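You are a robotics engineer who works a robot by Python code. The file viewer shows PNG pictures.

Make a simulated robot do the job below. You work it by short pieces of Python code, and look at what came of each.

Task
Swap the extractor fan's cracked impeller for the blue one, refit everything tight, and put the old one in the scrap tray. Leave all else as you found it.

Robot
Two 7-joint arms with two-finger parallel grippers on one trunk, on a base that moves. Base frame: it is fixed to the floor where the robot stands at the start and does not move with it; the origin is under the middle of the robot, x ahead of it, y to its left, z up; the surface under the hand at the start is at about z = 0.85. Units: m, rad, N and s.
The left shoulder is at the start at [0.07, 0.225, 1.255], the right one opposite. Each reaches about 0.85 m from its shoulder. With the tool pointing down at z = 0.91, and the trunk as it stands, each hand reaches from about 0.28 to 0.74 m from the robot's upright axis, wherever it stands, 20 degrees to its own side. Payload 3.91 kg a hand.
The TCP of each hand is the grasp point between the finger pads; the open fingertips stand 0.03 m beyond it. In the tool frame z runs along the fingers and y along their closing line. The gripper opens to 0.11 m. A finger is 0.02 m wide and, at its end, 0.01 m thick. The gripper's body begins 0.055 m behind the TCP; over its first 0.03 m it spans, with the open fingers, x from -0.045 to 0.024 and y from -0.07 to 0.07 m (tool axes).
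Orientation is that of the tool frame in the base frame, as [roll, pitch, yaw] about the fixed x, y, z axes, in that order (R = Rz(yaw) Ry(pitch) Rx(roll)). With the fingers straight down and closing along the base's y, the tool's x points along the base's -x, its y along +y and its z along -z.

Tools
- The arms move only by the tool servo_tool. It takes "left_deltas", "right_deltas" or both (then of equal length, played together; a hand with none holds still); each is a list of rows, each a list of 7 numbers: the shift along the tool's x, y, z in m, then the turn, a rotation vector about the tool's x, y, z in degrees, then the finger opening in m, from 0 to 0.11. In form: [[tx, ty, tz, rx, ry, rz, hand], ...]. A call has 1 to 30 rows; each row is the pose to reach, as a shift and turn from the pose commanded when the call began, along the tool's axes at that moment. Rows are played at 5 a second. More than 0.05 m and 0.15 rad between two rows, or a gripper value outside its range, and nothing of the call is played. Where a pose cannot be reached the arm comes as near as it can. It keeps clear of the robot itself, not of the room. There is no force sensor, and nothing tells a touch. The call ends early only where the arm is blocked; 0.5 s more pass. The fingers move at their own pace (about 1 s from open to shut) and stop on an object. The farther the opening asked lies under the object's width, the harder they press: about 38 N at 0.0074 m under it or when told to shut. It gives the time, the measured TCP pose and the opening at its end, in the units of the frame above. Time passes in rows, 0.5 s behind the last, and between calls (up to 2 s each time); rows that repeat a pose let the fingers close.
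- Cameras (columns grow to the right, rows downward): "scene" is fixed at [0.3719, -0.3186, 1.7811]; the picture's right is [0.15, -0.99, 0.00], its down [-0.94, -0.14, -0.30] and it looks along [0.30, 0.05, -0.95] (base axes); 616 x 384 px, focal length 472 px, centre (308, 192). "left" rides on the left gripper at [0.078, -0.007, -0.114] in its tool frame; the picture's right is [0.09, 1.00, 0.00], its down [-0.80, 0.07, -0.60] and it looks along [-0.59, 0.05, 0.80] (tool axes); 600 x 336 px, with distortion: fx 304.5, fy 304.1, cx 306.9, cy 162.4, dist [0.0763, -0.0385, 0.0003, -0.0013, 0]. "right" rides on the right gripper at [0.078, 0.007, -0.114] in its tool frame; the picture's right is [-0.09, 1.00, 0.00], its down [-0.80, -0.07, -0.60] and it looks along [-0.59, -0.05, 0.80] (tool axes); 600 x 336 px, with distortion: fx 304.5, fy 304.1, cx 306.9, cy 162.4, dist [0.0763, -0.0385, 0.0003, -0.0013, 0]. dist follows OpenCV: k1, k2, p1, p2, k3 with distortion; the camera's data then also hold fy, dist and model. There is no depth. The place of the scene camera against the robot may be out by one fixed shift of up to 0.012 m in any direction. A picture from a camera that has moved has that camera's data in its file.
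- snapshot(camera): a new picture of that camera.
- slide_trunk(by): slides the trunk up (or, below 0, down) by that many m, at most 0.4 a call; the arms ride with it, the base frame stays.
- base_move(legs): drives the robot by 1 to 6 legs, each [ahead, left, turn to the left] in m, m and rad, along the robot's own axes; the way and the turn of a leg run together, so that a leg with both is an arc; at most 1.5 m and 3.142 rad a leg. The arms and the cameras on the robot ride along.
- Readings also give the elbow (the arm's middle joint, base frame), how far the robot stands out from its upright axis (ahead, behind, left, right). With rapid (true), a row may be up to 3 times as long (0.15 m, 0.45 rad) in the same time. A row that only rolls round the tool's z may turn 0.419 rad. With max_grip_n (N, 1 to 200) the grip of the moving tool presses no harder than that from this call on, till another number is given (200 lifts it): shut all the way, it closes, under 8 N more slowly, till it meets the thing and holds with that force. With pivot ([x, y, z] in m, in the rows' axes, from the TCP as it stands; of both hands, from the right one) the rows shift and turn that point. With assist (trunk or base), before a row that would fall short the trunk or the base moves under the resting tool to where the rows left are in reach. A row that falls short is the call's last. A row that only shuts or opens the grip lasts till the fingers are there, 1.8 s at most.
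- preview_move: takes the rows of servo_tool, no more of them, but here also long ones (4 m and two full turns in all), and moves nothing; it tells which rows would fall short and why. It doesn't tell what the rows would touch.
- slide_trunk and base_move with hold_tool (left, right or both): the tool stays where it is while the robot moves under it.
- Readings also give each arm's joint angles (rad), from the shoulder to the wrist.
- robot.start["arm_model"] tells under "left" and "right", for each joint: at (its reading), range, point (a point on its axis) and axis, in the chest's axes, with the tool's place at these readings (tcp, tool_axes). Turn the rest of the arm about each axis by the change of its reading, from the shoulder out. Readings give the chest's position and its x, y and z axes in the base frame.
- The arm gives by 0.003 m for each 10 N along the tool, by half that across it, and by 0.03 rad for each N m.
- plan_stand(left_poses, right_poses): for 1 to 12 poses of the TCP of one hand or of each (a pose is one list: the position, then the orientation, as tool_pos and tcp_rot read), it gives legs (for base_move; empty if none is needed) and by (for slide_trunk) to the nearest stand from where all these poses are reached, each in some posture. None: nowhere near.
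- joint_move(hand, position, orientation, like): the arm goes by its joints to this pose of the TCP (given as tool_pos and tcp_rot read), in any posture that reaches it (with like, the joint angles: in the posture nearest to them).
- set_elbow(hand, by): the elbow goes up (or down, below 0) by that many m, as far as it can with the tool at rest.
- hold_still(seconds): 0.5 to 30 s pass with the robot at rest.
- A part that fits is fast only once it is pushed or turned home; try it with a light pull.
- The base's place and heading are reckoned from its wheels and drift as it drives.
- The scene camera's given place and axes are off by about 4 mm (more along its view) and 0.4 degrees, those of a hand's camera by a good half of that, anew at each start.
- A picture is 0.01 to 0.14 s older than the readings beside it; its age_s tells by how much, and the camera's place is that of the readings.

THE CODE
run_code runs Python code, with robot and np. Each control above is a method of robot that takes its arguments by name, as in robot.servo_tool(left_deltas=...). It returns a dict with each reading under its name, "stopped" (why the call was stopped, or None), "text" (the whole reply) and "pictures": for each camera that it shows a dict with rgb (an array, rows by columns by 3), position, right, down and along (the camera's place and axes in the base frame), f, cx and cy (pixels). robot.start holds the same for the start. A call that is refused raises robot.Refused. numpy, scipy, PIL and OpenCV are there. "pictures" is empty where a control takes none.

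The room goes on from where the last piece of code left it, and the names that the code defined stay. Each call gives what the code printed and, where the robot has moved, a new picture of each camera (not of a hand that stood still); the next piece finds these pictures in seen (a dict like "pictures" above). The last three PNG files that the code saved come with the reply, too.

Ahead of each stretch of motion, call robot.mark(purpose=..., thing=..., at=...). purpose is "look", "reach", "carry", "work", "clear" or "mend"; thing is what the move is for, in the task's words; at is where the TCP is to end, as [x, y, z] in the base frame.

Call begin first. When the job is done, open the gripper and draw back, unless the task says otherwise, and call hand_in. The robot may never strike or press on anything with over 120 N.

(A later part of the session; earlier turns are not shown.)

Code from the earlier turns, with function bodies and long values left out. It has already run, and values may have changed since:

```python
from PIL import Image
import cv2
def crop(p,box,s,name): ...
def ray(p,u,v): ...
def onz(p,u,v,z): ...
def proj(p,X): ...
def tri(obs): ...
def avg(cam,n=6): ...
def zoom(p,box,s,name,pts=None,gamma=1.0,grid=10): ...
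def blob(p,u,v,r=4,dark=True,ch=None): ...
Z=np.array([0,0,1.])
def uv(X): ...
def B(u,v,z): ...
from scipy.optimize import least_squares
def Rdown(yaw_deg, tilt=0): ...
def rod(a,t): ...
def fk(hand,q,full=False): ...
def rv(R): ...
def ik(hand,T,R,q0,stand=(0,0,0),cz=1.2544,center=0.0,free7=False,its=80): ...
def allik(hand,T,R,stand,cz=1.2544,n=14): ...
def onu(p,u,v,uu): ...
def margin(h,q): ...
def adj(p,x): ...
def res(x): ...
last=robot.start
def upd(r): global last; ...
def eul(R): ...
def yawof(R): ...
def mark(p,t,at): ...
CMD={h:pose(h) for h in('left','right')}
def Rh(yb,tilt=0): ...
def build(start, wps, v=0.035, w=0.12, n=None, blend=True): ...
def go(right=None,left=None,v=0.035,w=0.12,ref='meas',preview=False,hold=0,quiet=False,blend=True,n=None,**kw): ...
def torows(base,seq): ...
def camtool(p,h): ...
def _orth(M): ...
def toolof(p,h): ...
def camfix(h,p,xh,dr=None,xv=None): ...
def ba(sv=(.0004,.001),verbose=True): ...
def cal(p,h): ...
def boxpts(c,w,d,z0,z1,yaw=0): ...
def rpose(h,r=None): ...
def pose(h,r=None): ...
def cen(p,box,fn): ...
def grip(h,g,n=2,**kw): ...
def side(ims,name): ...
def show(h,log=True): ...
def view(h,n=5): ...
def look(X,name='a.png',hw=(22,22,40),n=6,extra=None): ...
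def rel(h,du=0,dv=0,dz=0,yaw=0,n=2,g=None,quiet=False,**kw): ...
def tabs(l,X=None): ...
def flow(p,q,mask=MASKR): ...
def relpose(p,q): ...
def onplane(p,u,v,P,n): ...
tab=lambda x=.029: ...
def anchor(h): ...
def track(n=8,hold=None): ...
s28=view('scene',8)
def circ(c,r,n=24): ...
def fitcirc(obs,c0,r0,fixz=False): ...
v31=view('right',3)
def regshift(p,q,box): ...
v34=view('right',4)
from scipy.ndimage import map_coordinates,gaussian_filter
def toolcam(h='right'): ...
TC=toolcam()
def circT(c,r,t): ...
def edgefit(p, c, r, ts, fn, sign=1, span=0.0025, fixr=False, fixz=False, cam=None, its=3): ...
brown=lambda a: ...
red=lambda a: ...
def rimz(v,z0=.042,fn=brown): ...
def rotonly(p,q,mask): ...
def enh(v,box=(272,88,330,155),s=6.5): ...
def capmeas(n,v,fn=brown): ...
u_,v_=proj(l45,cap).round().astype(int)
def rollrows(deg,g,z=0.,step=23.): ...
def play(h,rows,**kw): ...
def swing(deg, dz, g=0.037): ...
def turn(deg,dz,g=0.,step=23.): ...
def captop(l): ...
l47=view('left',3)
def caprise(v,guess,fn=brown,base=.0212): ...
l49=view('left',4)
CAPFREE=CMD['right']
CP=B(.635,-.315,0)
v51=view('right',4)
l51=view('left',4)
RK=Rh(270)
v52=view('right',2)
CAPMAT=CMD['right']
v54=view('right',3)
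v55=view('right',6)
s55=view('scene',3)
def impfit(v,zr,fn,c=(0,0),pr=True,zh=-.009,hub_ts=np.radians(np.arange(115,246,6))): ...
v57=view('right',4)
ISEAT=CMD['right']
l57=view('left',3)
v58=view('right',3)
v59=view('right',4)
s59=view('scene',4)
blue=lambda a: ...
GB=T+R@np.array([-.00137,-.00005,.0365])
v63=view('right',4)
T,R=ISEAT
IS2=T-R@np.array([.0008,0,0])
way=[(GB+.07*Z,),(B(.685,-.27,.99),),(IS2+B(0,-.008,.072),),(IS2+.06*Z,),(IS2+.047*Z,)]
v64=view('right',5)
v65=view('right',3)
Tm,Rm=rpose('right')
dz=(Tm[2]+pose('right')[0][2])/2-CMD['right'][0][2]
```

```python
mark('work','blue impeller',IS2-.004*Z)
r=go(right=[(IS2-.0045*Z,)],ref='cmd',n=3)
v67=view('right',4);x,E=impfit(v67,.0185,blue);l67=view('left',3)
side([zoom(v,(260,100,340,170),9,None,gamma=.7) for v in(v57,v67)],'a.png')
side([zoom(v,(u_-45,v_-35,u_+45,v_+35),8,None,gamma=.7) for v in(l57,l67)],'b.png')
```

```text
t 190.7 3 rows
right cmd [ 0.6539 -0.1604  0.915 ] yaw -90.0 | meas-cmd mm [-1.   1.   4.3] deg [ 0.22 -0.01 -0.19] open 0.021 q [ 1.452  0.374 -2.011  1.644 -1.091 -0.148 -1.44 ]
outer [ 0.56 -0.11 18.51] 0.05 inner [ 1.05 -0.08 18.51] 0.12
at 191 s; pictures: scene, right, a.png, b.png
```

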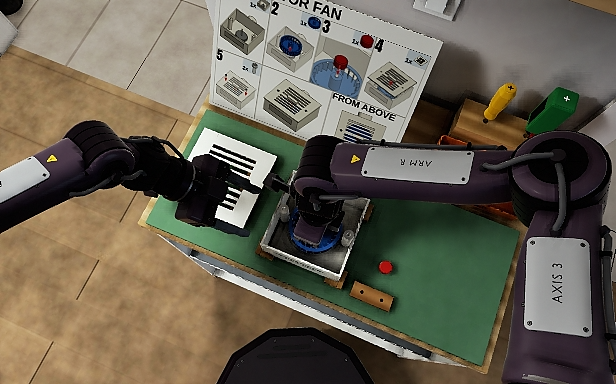

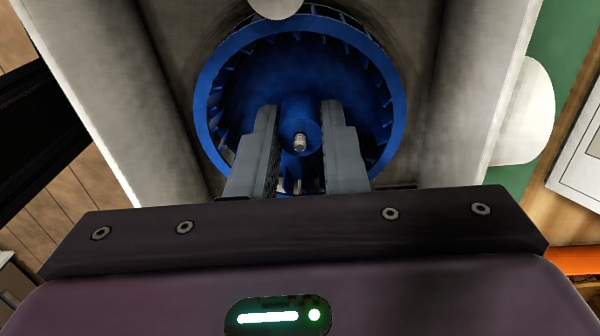

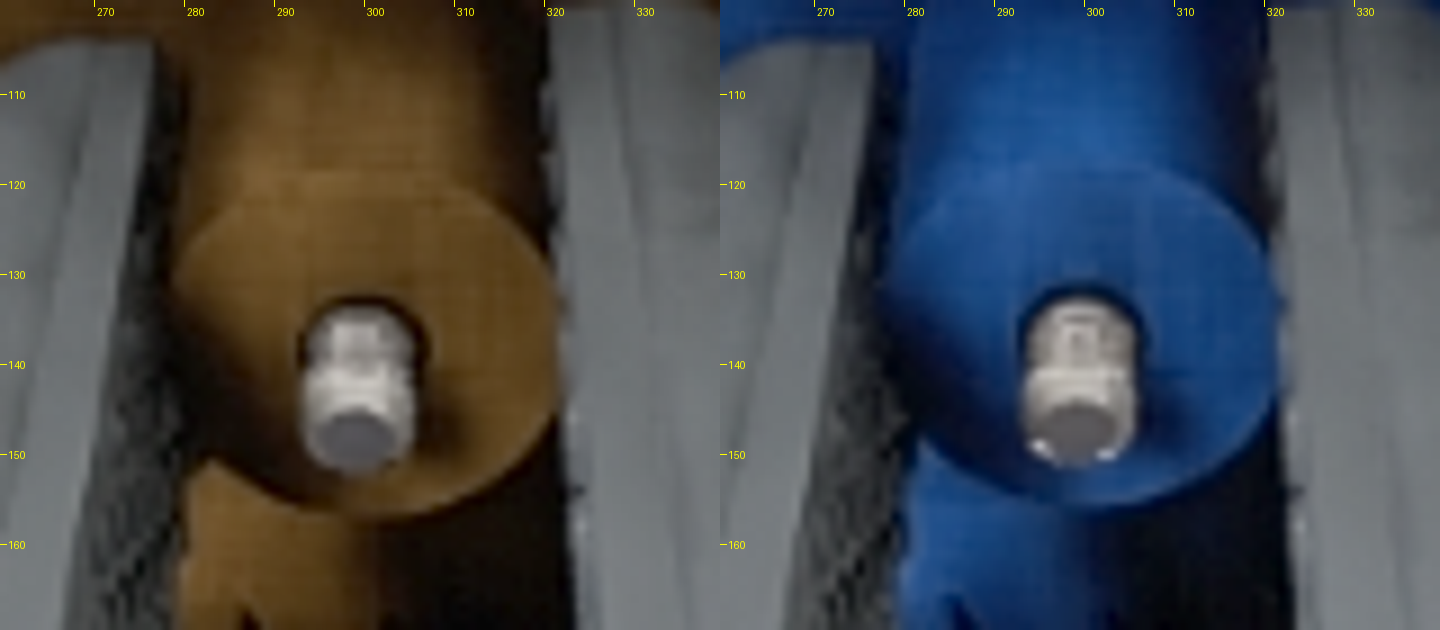

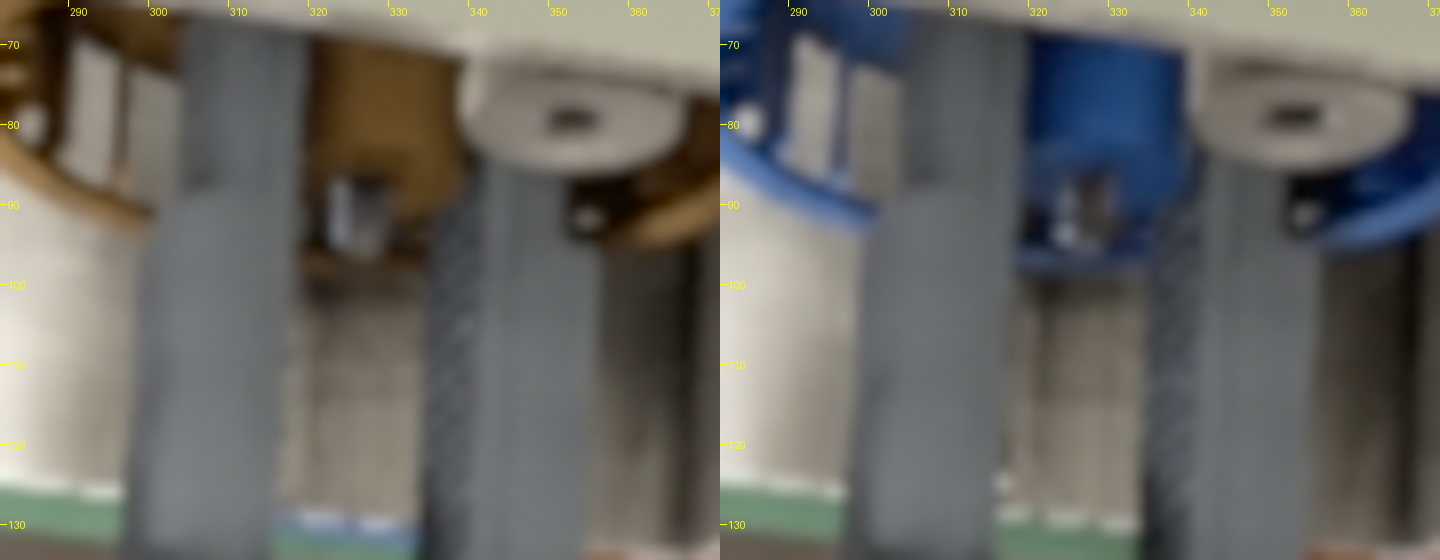

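```python
mark('clear','blue impeller',IS2+.06*Z)
play('right',[[0,0,-.0045,0,0,0,0.],[0,0,-.0045,0,0,0,.038]])
mark('reach','red cap',CAPMAT[0])
r=go(right=[(IS2+.06*Z,),(B(.637,-.30,.98),),(CP+.93*Z,),(CAPMAT[0]+.0005*Z,)],ref='cmd')
def capfit(v,pr=True):
    xb,e,E=edgefit(v,[-.001,0,.0335],.0125,np.radians(np.arange(-50,51,5)),red,fixr=True,fixz=True,span=.003)
    xt,e2,E2=edgefit(v,[-.001,0,.0215],.0125,np.radians(np.arange(130,231,5)),lambda a:a[...,0]-.6*a[...,2],fixr=True,fixz=True,span=.003)
    if pr:print('cap bottom',np.round(xb[:2]*1000,2),'top',np.round(xt[:2]*1000,2))
    return xb,xt
v68=view('right',3)
for v in(v51,v52,v54,v68):capfit(v)
```

```text
t 194.6 11 rows
right cmd [ 0.635  -0.315   0.8917] yaw -90.0 | meas-cmd mm [ 0.2  0.4 -1.2] deg [ 0.23  0.02 -0.24] open 0.0376 q [ 1.436  0.843 -2.166  1.984 -0.944 -0.347 -1.646]
cap bottom [-0.58 -0.07] top [-1.49 -0.26]
cap bottom [-0.6  -0.14] top [-1.09 -0.59]
cap bottom [-1.6  -0.39] top [-2.03 -0.64]
cap bottom [-0.86 -0.31] top [-1.31 -0.77]
at 195 s; pictures: scene, right
```

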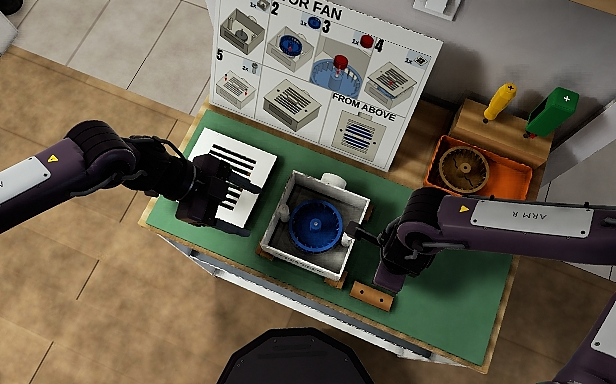

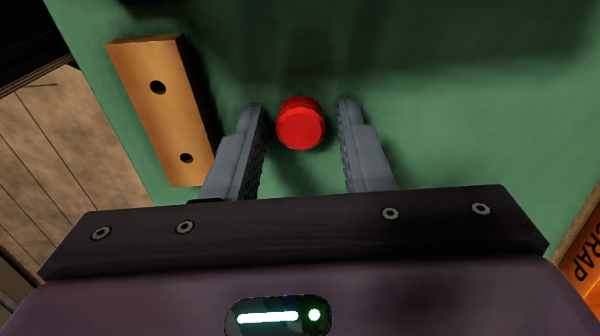

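```python
r=grip('right',0.,n=1)
mark('carry','red cap onto the shaft',CAPFREE[0])
r=go(right=[(CP+.975*Z,RK),(B(.645,-.24,.985),Rh(315)),(CAPFREE[0]+.028*Z,Rh(355)),(CAPFREE[0]+.014*Z,CAPFREE[1])],ref='cmd')
v69=view('right',5);l69=view('left',5)
capfit(v51);capfit(v69)
x51,E=impfit(v51,.0615,brown);x69,E=impfit(v69,.0615,blue)
side([zoom(l,(u_-30,v_-25,u_+30,v_+35),12,None,gamma=.7) for l in(l51,l69)],'a.png')
side([zoom(v,(265,55,340,125),10,None,gamma=.7) for v in(v51,v69)],'b.png')
```

```text
t 195.4 opening 0.0241
t 199.5 18 rows
right cmd [ 0.6537 -0.1587  0.9618] yaw -2.0 | meas-cmd mm [-0.3  0.7 -1.2] deg [ 0.2   0.2  -0.21] open 0.0236 q [ 1.653  0.351 -2.114  1.759 -1.047 -0.019 -2.854]
cap bottom [-0.58 -0.07] top [-1.49 -0.26]
cap bottom [-1.16 -0.07] top [-2.36 -0.29]
outer [-0.48 -0.04 61.51] 0.06 inner [-0.04 -0.   61.51] 0.14
outer [-1.58 -0.63 61.74] 0.07 inner [-1.55 -0.58 61.74] 0.07
at 199 s; pictures: scene, right, a.png, b.png
```

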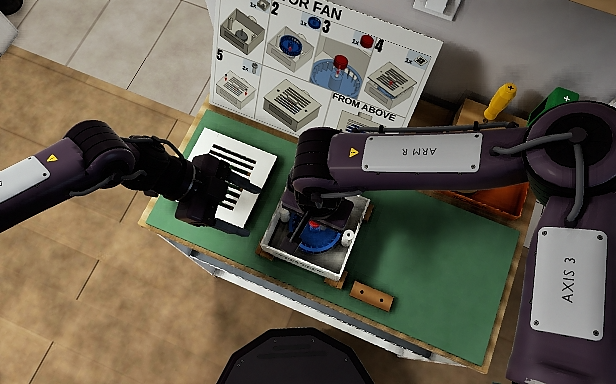

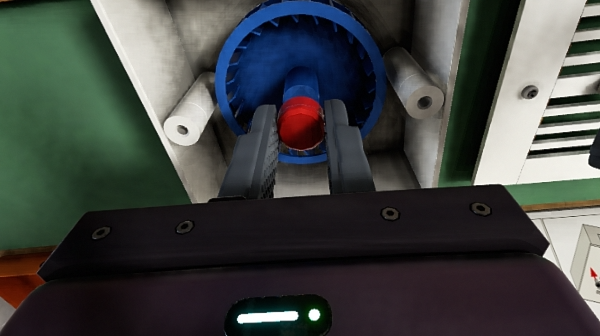

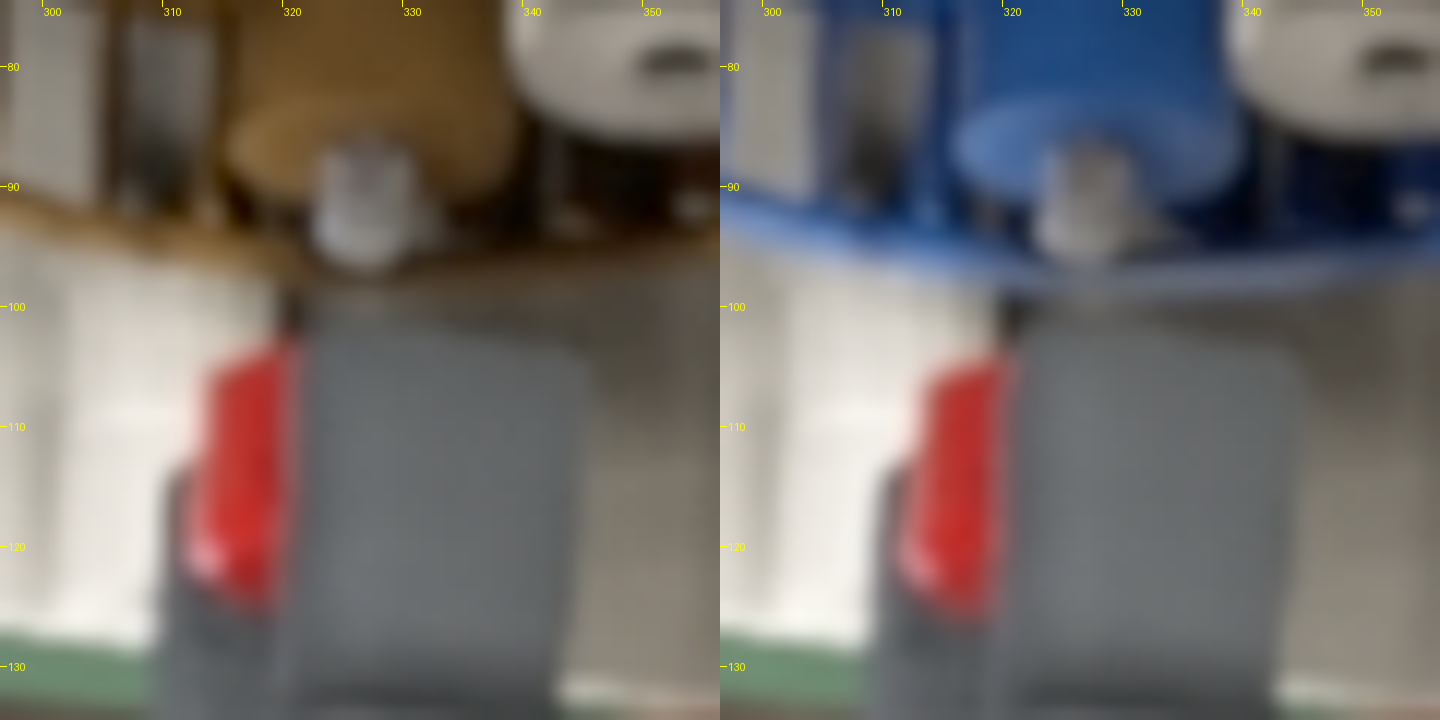

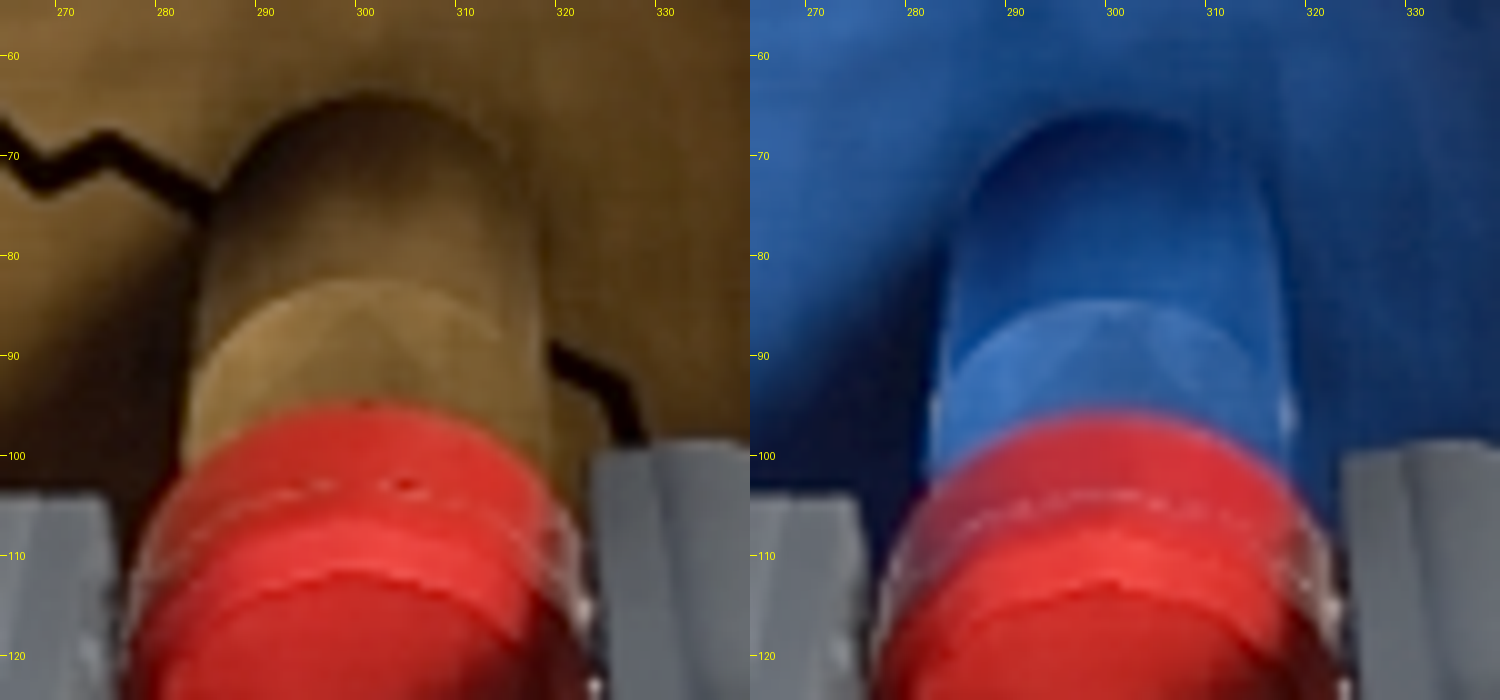

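```python
T,R=CMD['right'];AX2=(T+R@np.array([-.0007,-.00045,0]))*[1,1,0];print(uv(AX2))
r=go(right=[(AX2+.954*Z,),(AX2+.9445*Z,)],ref='cmd',n=6,blend=False)
v70=view('right',4);l70=view('left',4)
h=caprise(v70,.003,blue)
side([zoom(l,(u_-30,v_-25,u_+30,v_+35),12,None,gamma=.7) for l in(l49,l70)],'a.png')
```

```text
[ 0.6544 -0.1592  0.    ]
t 200.8 6 rows
right cmd [ 0.6544 -0.1592  0.9445] yaw -2.0 | meas-cmd mm [-0.8  0.8  0.3] deg [ 0.02  0.12 -0.2 ] open 0.0237 q [ 1.618  0.337 -2.133  1.724 -1.021 -0.037 -2.873]
   out [-1.32  0.14 45.07] 0.06 cap [-1.24 -0.08] rise 2.92 mm
at 201 s; pictures: scene, right, a.png
```

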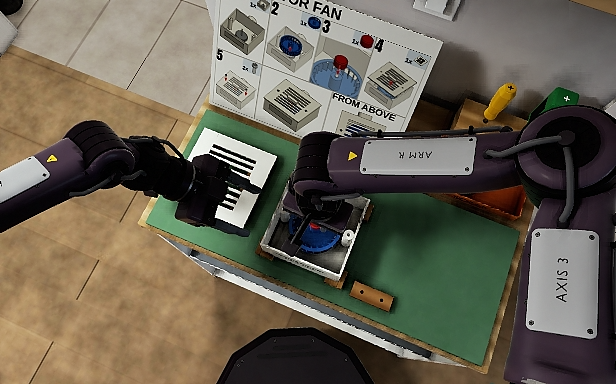

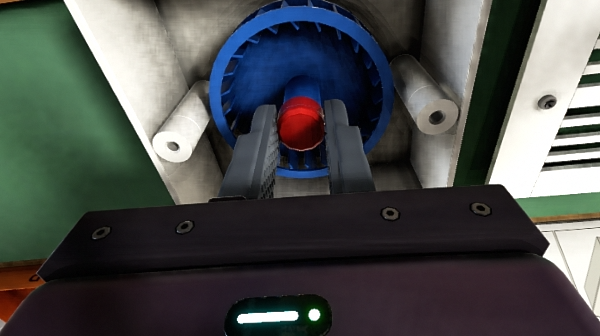

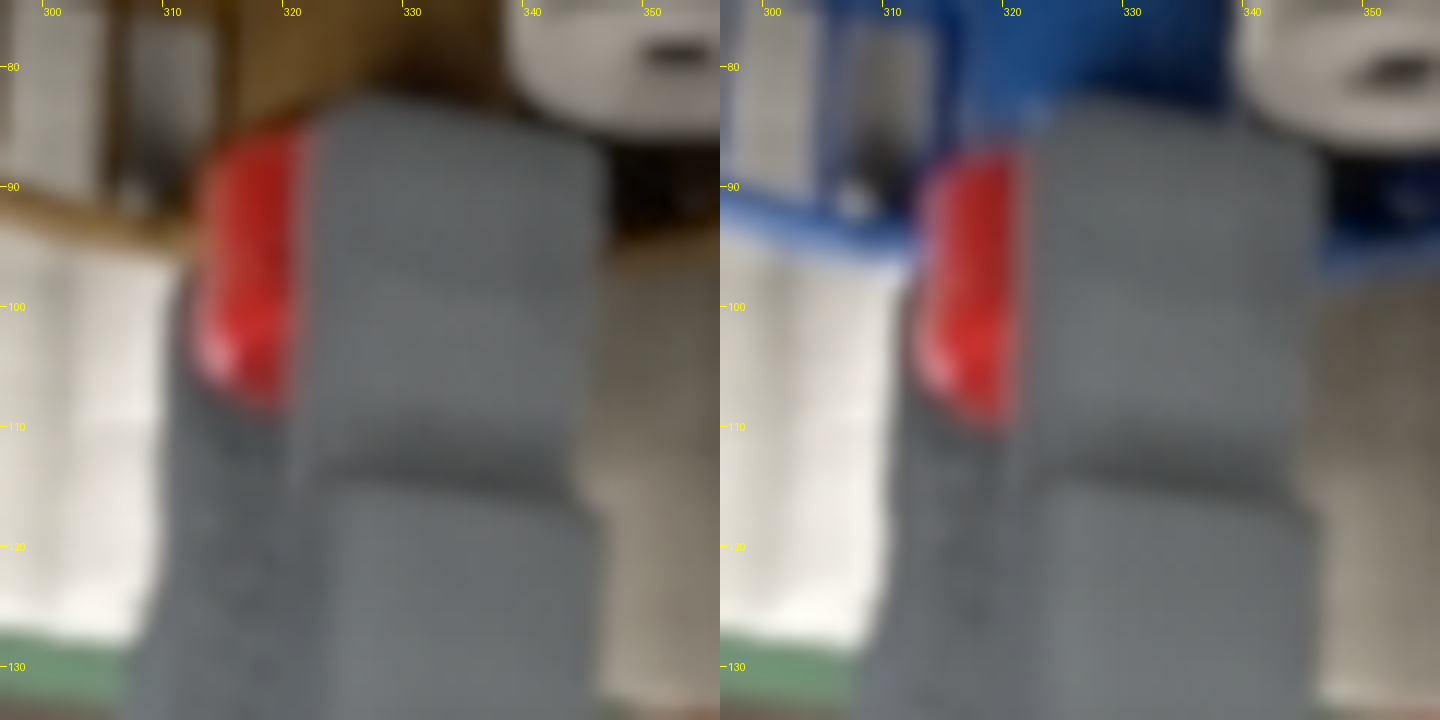

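```python
def turn2(deg,dz,g=0.,close=True,step=23.,**kw):
    pre=[[0,0,0,0,0,0,g]] if close else []
    return play('right',pre+[[0,0,-dz,0,0,float(-np.sign(deg)*4),g]]+[r_[:5]+[r_[5]-np.sign(deg)*4,g] for r_ in rollrows(deg-np.sign(deg)*4,g,dz,step)],**kw)
mark('work','red cap',AX2+.9415*Z)
turn2(-330,-.0012,close=False);show('right')
v71=view('right',4);l71=view('left',4);h1=caprise(v71,.002,blue)
side([zoom(l,(u_-30,v_-25,u_+30,v_+35),12,None,gamma=.7) for l in(l47,l71)],'a.png')
```

```text
right cmd [ 0.6544 -0.1592  0.9433] yaw 28.0 | meas-cmd mm [-0.   0.8  0.9] deg [ 0.06 -0.16 -0.27] open 0.0238 q [ 1.332  0.445 -1.745  1.677 -1.312 -0.251  2.744]
   out [-1.22 -0.09 44.04] 0.06 cap [-1.26 -0.15] rise 2.12 mm
at 205 s; pictures: scene, right, a.png
```

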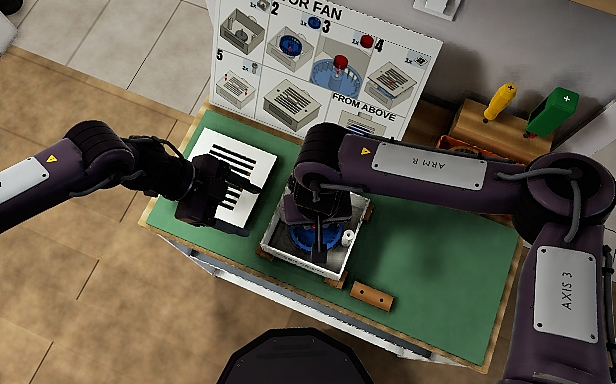

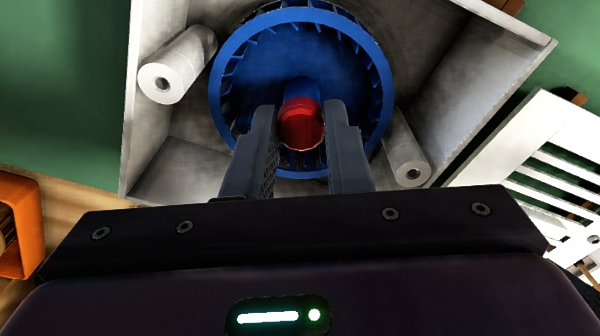

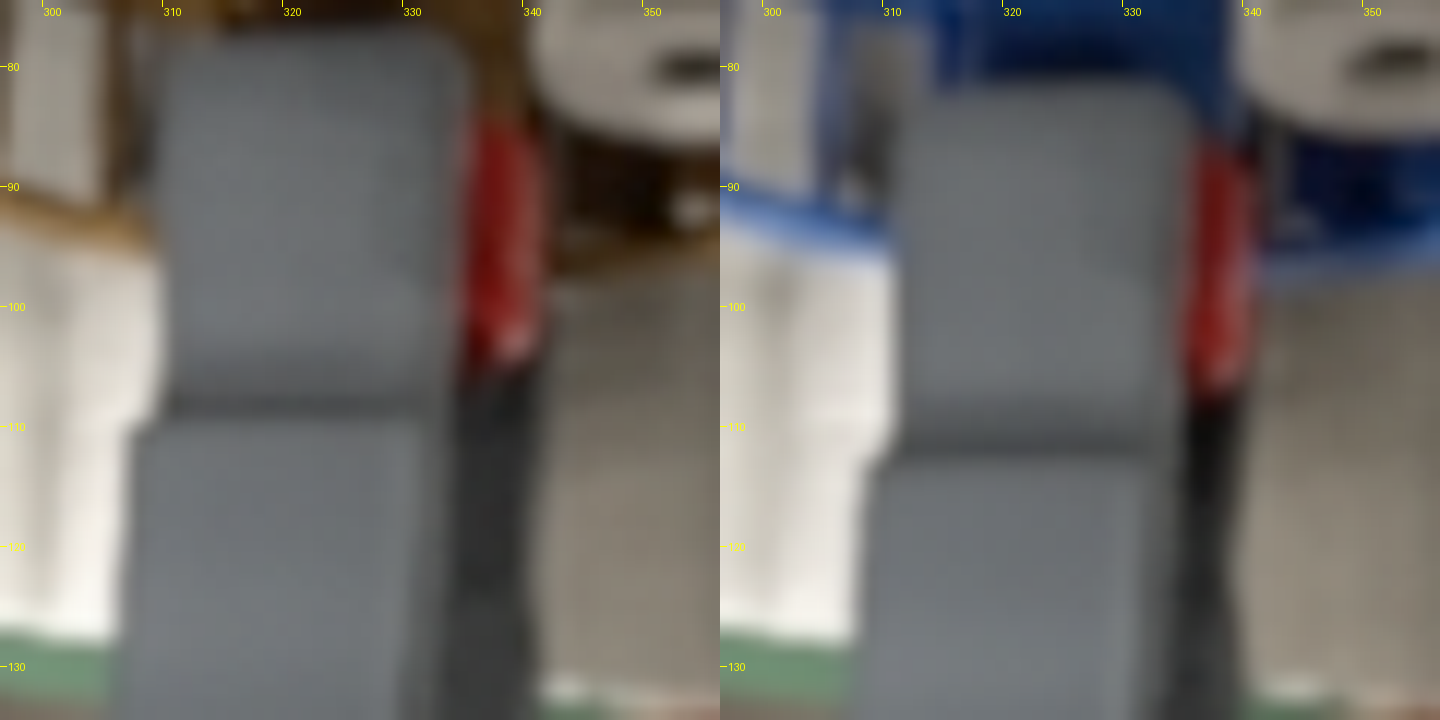

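```python
swing(330,.0010)
turn2(-330,-.0010);show('right')
v72=view('right',4);h2=caprise(v72,.001,blue)
swing(330,.0)
turn2(-330,-.0009,max_grip_n=16);show('right')
v73=view('right',4);l73=view('left',4);h3=caprise(v73,.0005,blue);print(last['time_s'])
side([zoom(l,(u_-30,v_-25,u_+30,v_+35),12,None,gamma=.7) for l in(l47,l73)],'a.png')
```

```text
right cmd [ 0.6544 -0.1592  0.9433] yaw 28.0 | meas-cmd mm [-0.   1.5 -0.3] deg [-0.03 -0.11 -0.06] open 0.0237 q [ 1.349  0.436 -1.777  1.674 -1.29  -0.236  2.744]
   out [-0.41 -0.03 43.13] 0.06 cap [-0.38 -0.2 ] rise 1.09 mm
right cmd [ 0.6544 -0.1592  0.9424] yaw 28.0 | meas-cmd mm [-1.3  1.9  0.2] deg [ 0.18  0.09 -0.18] open 0.024 q [ 1.337  0.442 -1.773  1.67  -1.283 -0.243  2.737]
   out [-1.49 -0.05 42.4 ] 0.07 cap [-1.21 -0.13] rise -0.13 mm
222.6
at 223 s; pictures: scene, a.png
```

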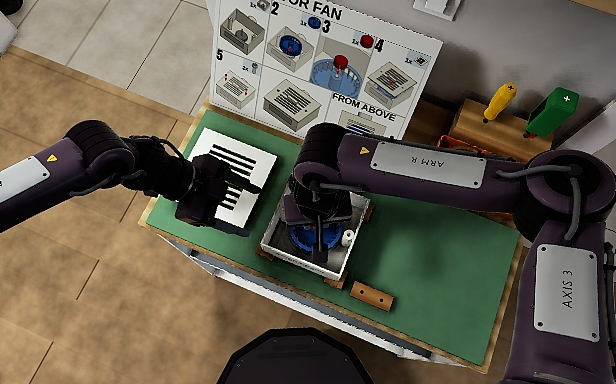

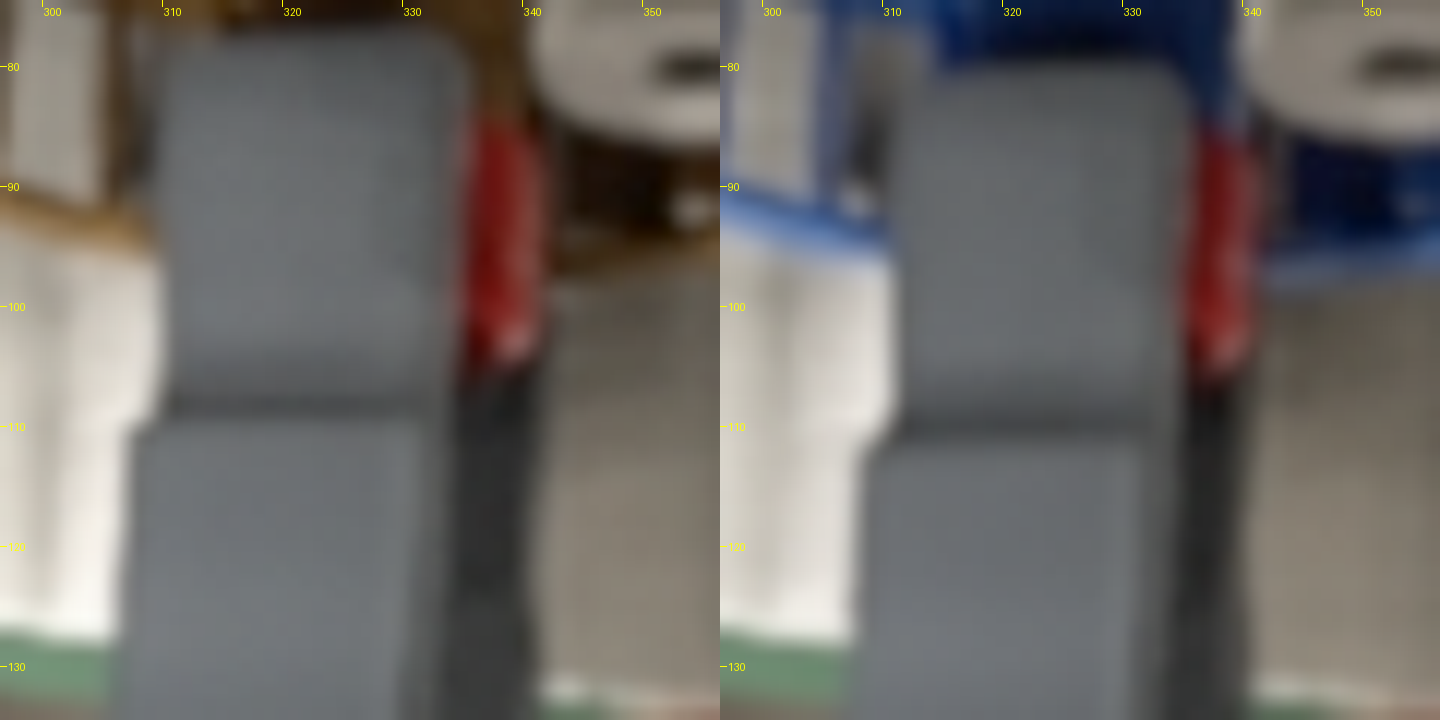

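```python
def twist(p,q):
    # rotation of the hand about its own axis between two pictures, from things that stand on the bench
    m=np.zeros((336,600),np.uint8);m[85:180,520:598]=255;m[160:275,2:50]=255;m[120:185,490:598]=255
    f,f2=flow(p,q,m);X=np.array([onz(p,u,v,.88) for u,v in f])
    def r(x):
        R=rod(Z,x[3]);c=dict(p);c['position']=p['T']+x[:3]+R@(p['position']-p['T'])
        for k in('right','down','along'):c[k]=R@p[k]
        return np.r_[(proj(c,X)-f2).ravel(),x[:3]/.003]
    s=least_squares(r,np.zeros(4),loss='cauchy',f_scale=.2,x_scale=.001);print('twist %.2f deg'%np.degrees(s.x[3]),np.round(uv(s.x[:3])*1000,1),len(f),(f[:,0]<300).sum(),np.median(np.abs(s.fun)).round(2))
twist(v71,v72);twist(v72,v73)
swing(330,-.0003)
turn2(-330,-.0009);show('right')
v74=view('right',4);l74=view('left',4);h4=caprise(v74,.0,blue);twist(v73,v74)
side([zoom(l,(u_-30,v_-25,u_+30,v_+35),12,None,gamma=.7) for l in(l47,l74)],'a.png')
```

```text
twist 1.01 deg [ 0.8  0.2 -0.9] 33 5 0.42
twist -0.12 deg [-1.  -0.  -1.1] 24 6 0.19
right cmd [ 0.6544 -0.1592  0.9412] yaw 28.0 | meas-cmd mm [ 0.1  1.1 -0.2] deg [ 0.06 -0.14 -0.08] open 0.0241 q [ 1.33   0.436 -1.77   1.662 -1.286 -0.251  2.733]
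   out [-0.67 -0.03 41.6 ] 0.05 cap [-0.57 -0.15] rise -0.58 mm
twist -0.92 deg [ 0.8 -0.1 -0.3] 23 4 0.19
at 232 s; pictures: scene, a.png
```

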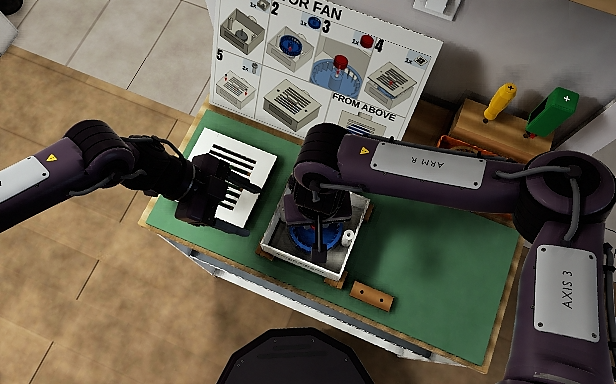

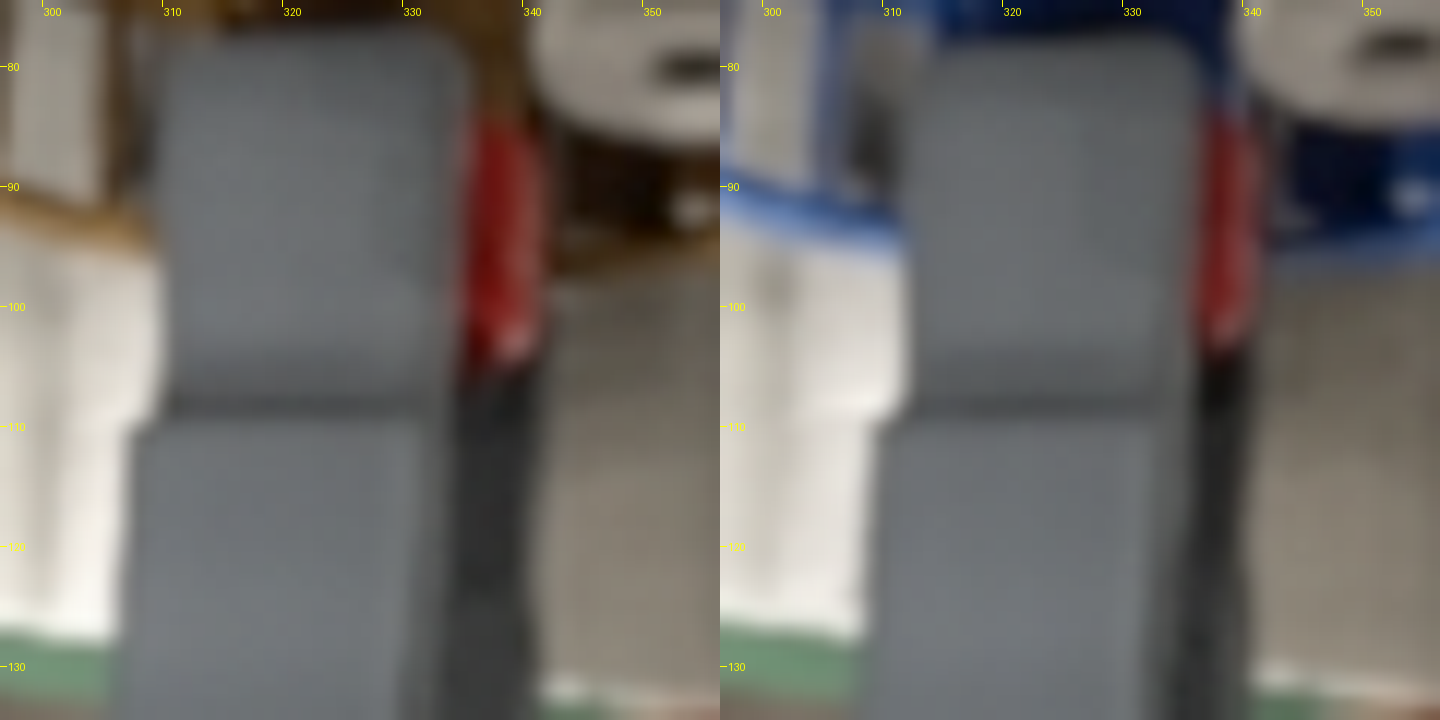

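```python
swing(240,-.0002)
r=grip('right',0.,n=1);v75=view('right',4);s75=view('scene',4);show('right')
turn2(-135,-.0004,close=False,step=17);show('right')
v76=view('right',4);s76=view('scene',4);l76=view('left',3);caprise(v75,0,blue);caprise(v76,0,blue)
def enh(v,box=(272,88,330,155),s=8):
    a=v['rgb'][box[1]:box[3],box[0]:box[2],0].astype(float);a=cv2.resize(a,None,fx=s,fy=s,interpolation=cv2.INTER_CUBIC);a=a/np.percentile(a,92)
    return Image.fromarray(np.clip(a*220,0,255).astype(np.uint8)).convert('RGB')
side([enh(v) for v in(v74,v75,v76)],'a.png')
for n,b in[('FL corner',(258,236,272,248)),('boss L',(277,202,290,220)),('FR corner',(328,268,342,280))]:print(n,regshift(s75,s76,b))
```

```text
t 237.3 opening 0.0241
right cmd [ 0.6544 -0.1592  0.941 ] yaw -92.0 | meas-cmd mm [-1.   1.2 -1. ] deg [ 0.15  0.02 -0.09] open 0.0241 q [ 1.733  0.26  -2.286  1.749 -0.88   0.04  -1.222]
right cmd [ 0.6544 -0.1592  0.9406] yaw 133.0 | meas-cmd mm [-0.1  1.3 -0.8] deg [-0.01 -0.02  0.12] open 0.0247 q [ 1.433  0.415 -1.894  1.688 -1.206 -0.173  0.946]
   out [-0.33  0.29 40.91] 0.05 cap [-1.05 -0.2 ] rise 0.36 mm
   out [-1.13 -0.44 40.63] 0.06 cap [-1.73 -0.07] rise -0.17 mm
FL corner (array([ 0.1, -0.1]), 0.983)
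boss L (array([0.24, 0.33]), 0.89)
FR corner (array([-0.2 , -0.16]), 0.987)
at 240 s; pictures: scene, right, a.png
```

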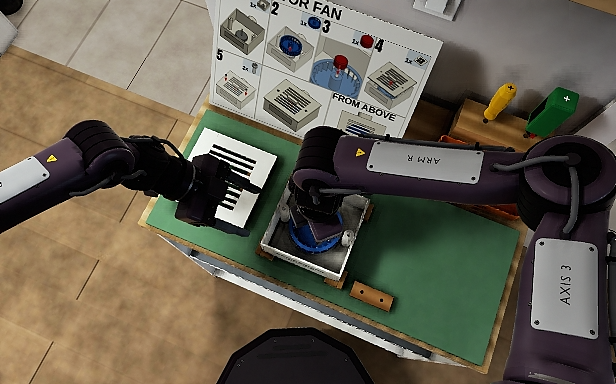

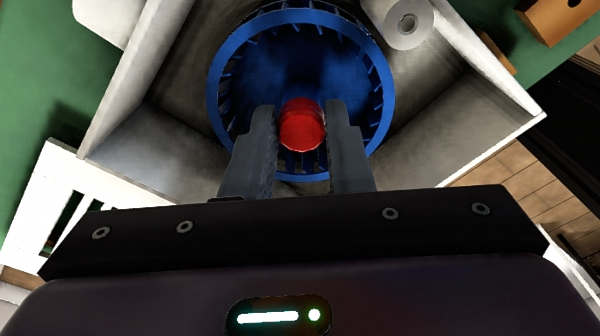

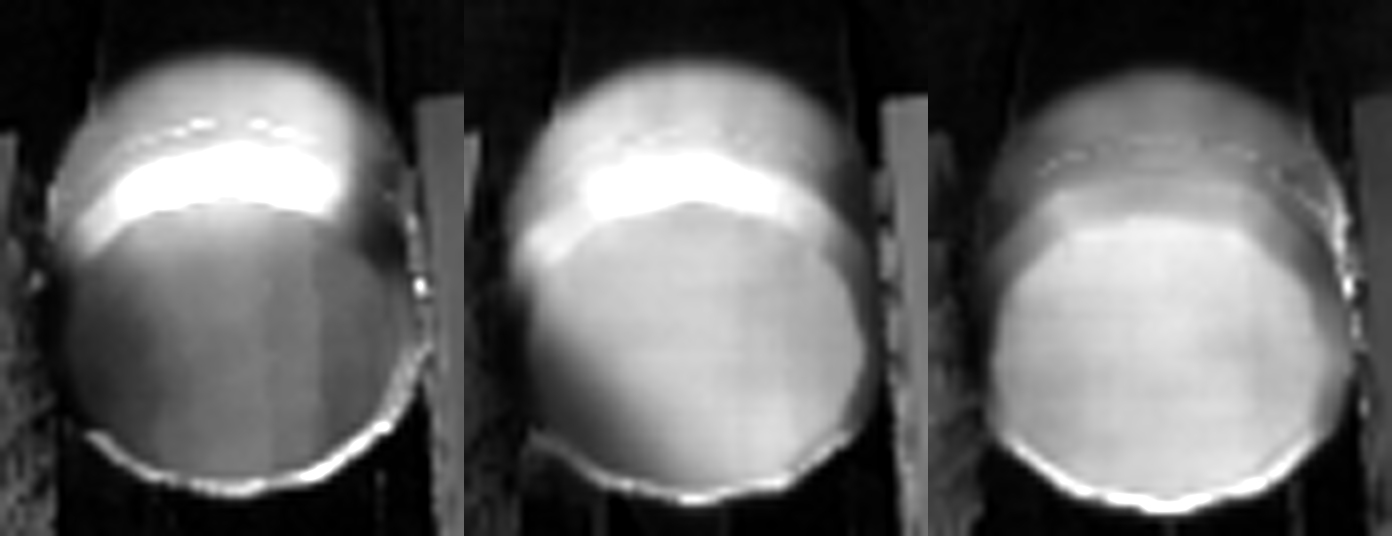

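```python
r=grip('right',0.,n=1,max_grip_n=30);show('right');v77=view('right',4);s77=view('scene',4)
r=rel('right',yaw=-22,n=4);v78=view('right',4);s78=view('scene',4)
side([enh(v) for v in(v76,v77,v78)],'a.png')
for n,b in[('FL corner',(258,236,272,248)),('boss L',(277,202,290,220)),('FR corner',(328,268,342,280))]:print(n,regshift(s76,s78,b))
side([zoom(v,(190,0,420,200),3.3,None,gamma=.6) for v in(v77,v78)],'b.png')
```

```text
t 240.2 opening 0.0244
right cmd [ 0.6544 -0.1592  0.9406] yaw 133.0 | meas-cmd mm [-0.5  0.9 -0.6] deg [-0.15 -0.01 -0.16] open 0.0244 q [ 1.433  0.414 -1.894  1.686 -1.208 -0.173  0.951]
t 241.5 4 rows
right cmd [ 0.6544 -0.1592  0.9406] yaw 111.0 | meas-cmd mm [-0.3  0.7 -0.1] deg [ 0.15 -0.06  0.17] open 0.0239 q [ 1.382  0.433 -1.827  1.681 -1.248 -0.211  1.306]
FL corner (array([-0.02, -0.  ]), 0.994)
boss L (array([-0.06, -0.3 ]), 0.899)
FR corner (array([-0.16, -0.12]), 0.988)
at 241 s; pictures: scene, right, a.png, b.png
```

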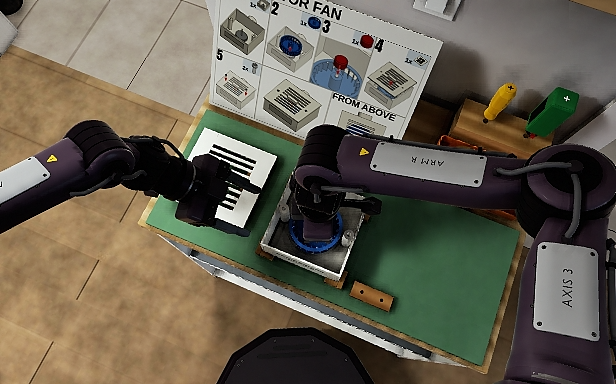

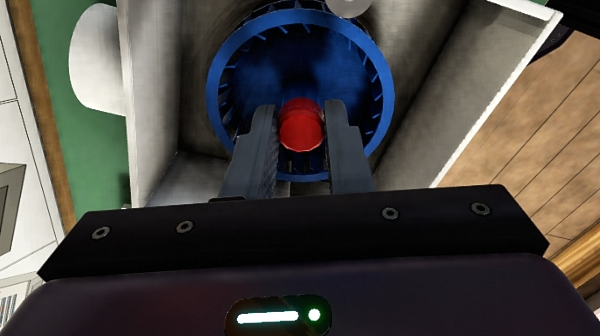

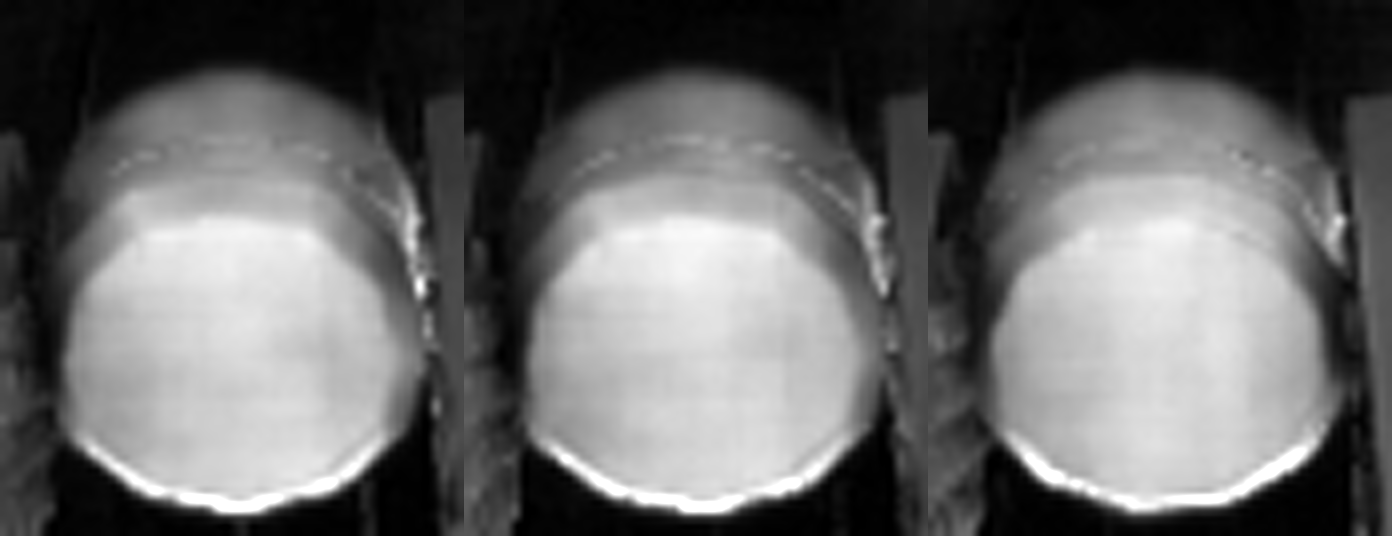

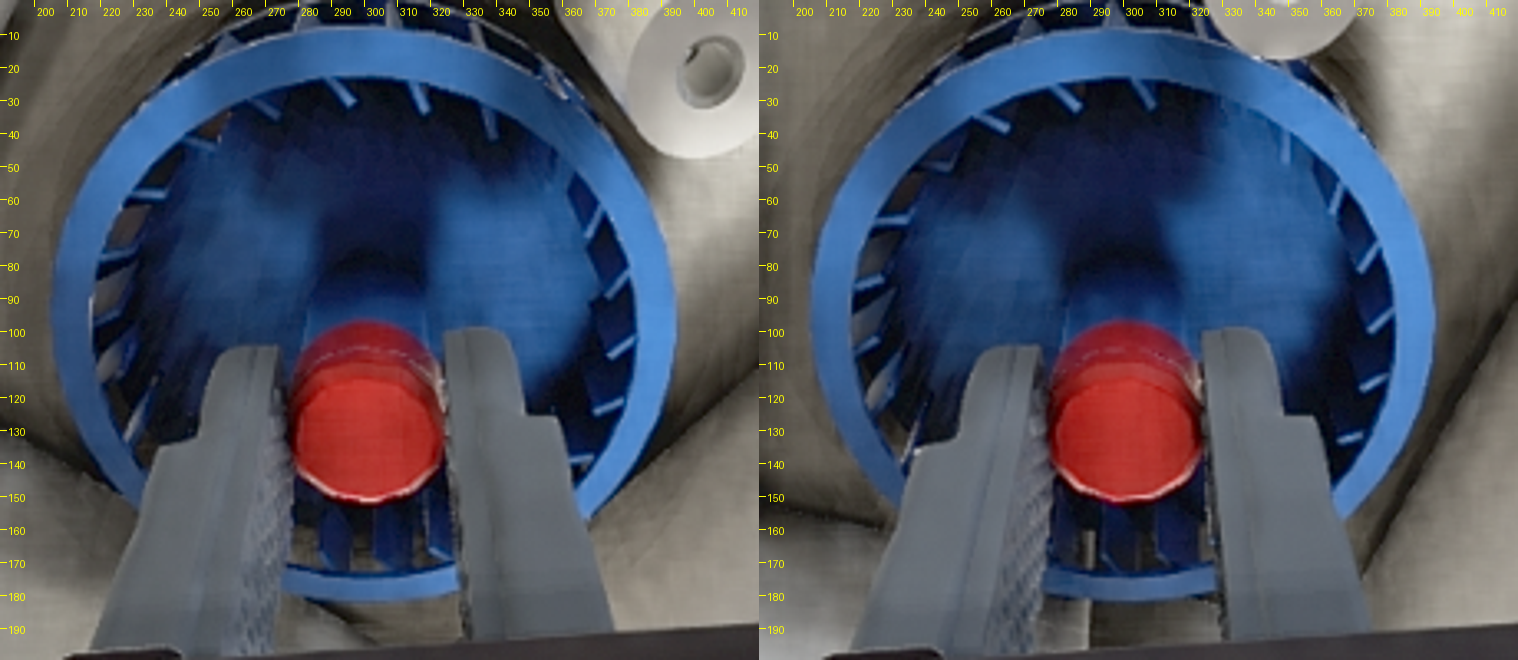

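```python
def phase(v,yaw):
    # far edge of the cap's top: radius against angle, 12th harmonic
    ts=np.radians(np.arange(115,246,1.5));im=gaussian_filter(v['rgb'][...,0].astype(float)-.5*v['rgb'][...,2],.5)
    x,e,E=edgefit(v,[-.002,0,.0215],.0125,ts,lambda a:a[...,0]-.5*a[...,2],fixr=True,fixz=True,span=.002)
    Q=np.array([onz(TC,*q,.0215) for q in E])[:,:2]-x[:2];t=np.arctan2(Q[:,1],Q[:,0]);r=np.linalg.norm(Q,axis=1)
    A=np.c_[np.cos(12*t),np.sin(12*t),np.ones_like(t),np.cos(t),np.sin(t),np.cos(2*t),np.sin(2*t)];c=np.linalg.lstsq(A,r,rcond=None)[0]
    ph=np.degrees(np.arctan2(c[1],c[0]))/12;print('in hand %.1f  world %.1f  amp %.2f'%(ph%30,(yaw-ph)%30,np.hypot(*c[:2])*1000))
phase(v31,90);phase(v34,102);phase(v74,28);phase(v75,268);phase(v76,133);phase(v77,133);phase(v78,111)
r=grip('right',0.,n=1,max_grip_n=200)
r=rel('right',yaw=-13,n=3);v79=view('right',5);s79=view('scene',4);phase(v79,98)
for n,b in[('FL corner',(258,236,272,248)),('boss L',(277,202,290,220)),('FR corner',(328,268,342,280))]:print(n,regshift(s78,s79,b))
side([enh(v) for v in(v78,v79)],'a.png')
```

```text
in hand 29.4  world 0.6  amp 0.16
in hand 27.6  world 14.4  amp 0.12
in hand 6.2  world 21.8  amp 0.06
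in hand 8.2  world 19.8  amp 0.10
in hand 2.1  world 10.9  amp 0.15
in hand 1.1  world 11.9  amp 0.15
in hand 13.8  world 7.2  amp 0.17
t 242.0 opening 0.0235
t 243.5 3 rows
right cmd [ 0.6544 -0.1592  0.9406] yaw 98.0 | meas-cmd mm [ 0.2  1.2 -0.1] deg [0.09 0.07 0.49] open 0.0235 q [ 1.354  0.438 -1.791  1.674 -1.276 -0.229  1.513]
in hand 9.2  world 28.8  amp 0.13
FL corner (array([-0.06, -0.19]), 0.983)
boss L (array([-0.25, -0.06]), 0.899)
FR corner (array([-0.19, -0.08]), 0.988)
at 244 s; pictures: scene, right, a.png
```

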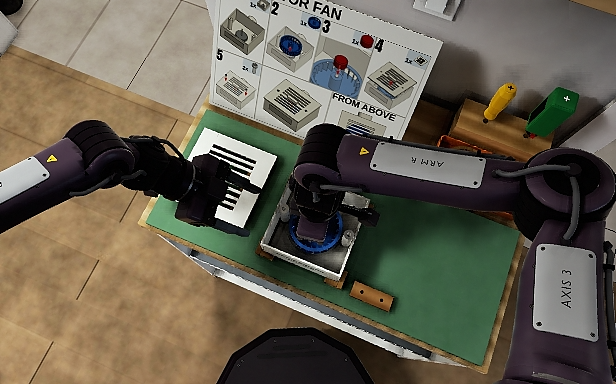

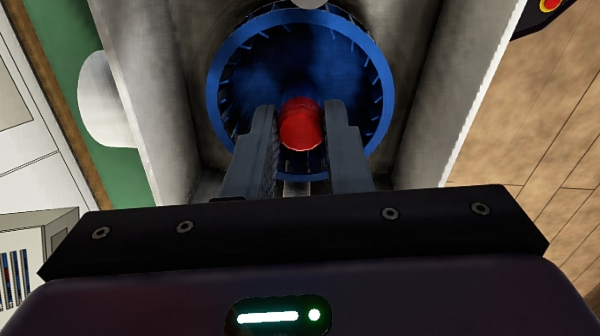

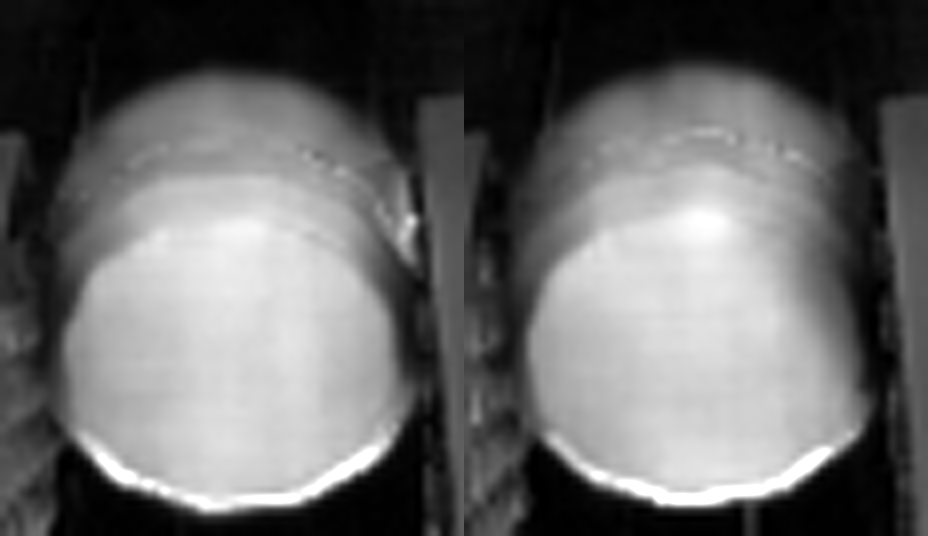

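```python
RW=(B(.66,-.335,1.055),Rh(90,23),.075)
mark('clear','red cap',RW[0])
r=grip('right',.042,n=1)
r=go(right=[(AX2+.985*Z,Rh(95),.05),(B(.657,-.24,1.03),Rh(90,12),.07),RW],ref='cmd')
v80=view('right',8);s80=view('scene',10);l80=view('left',6)
zoom(v80,(200,30,430,200),6,'a.png',gamma=.8)
side([zoom(s,(250,160,380,292),5.8,None,gamma=.9) for s in(s28,s80)],'b.png')
zoom(l80,(230,20,480,150),6,'c.png',gamma=.9)
```

```text
t 244.7 opening 0.0416
t 247.2 9 rows
right cmd [ 0.66  -0.335  1.055] yaw 90.0 | meas-cmd mm [-1.4 -1.   0.5] deg [ 0.45  0.01 -0.16] open 0.0743 q [ 1.47   1.525 -1.702  2.34  -1.018 -0.024  1.204]
at 247 s; pictures: scene, right, a.png, b.png, c.png
```

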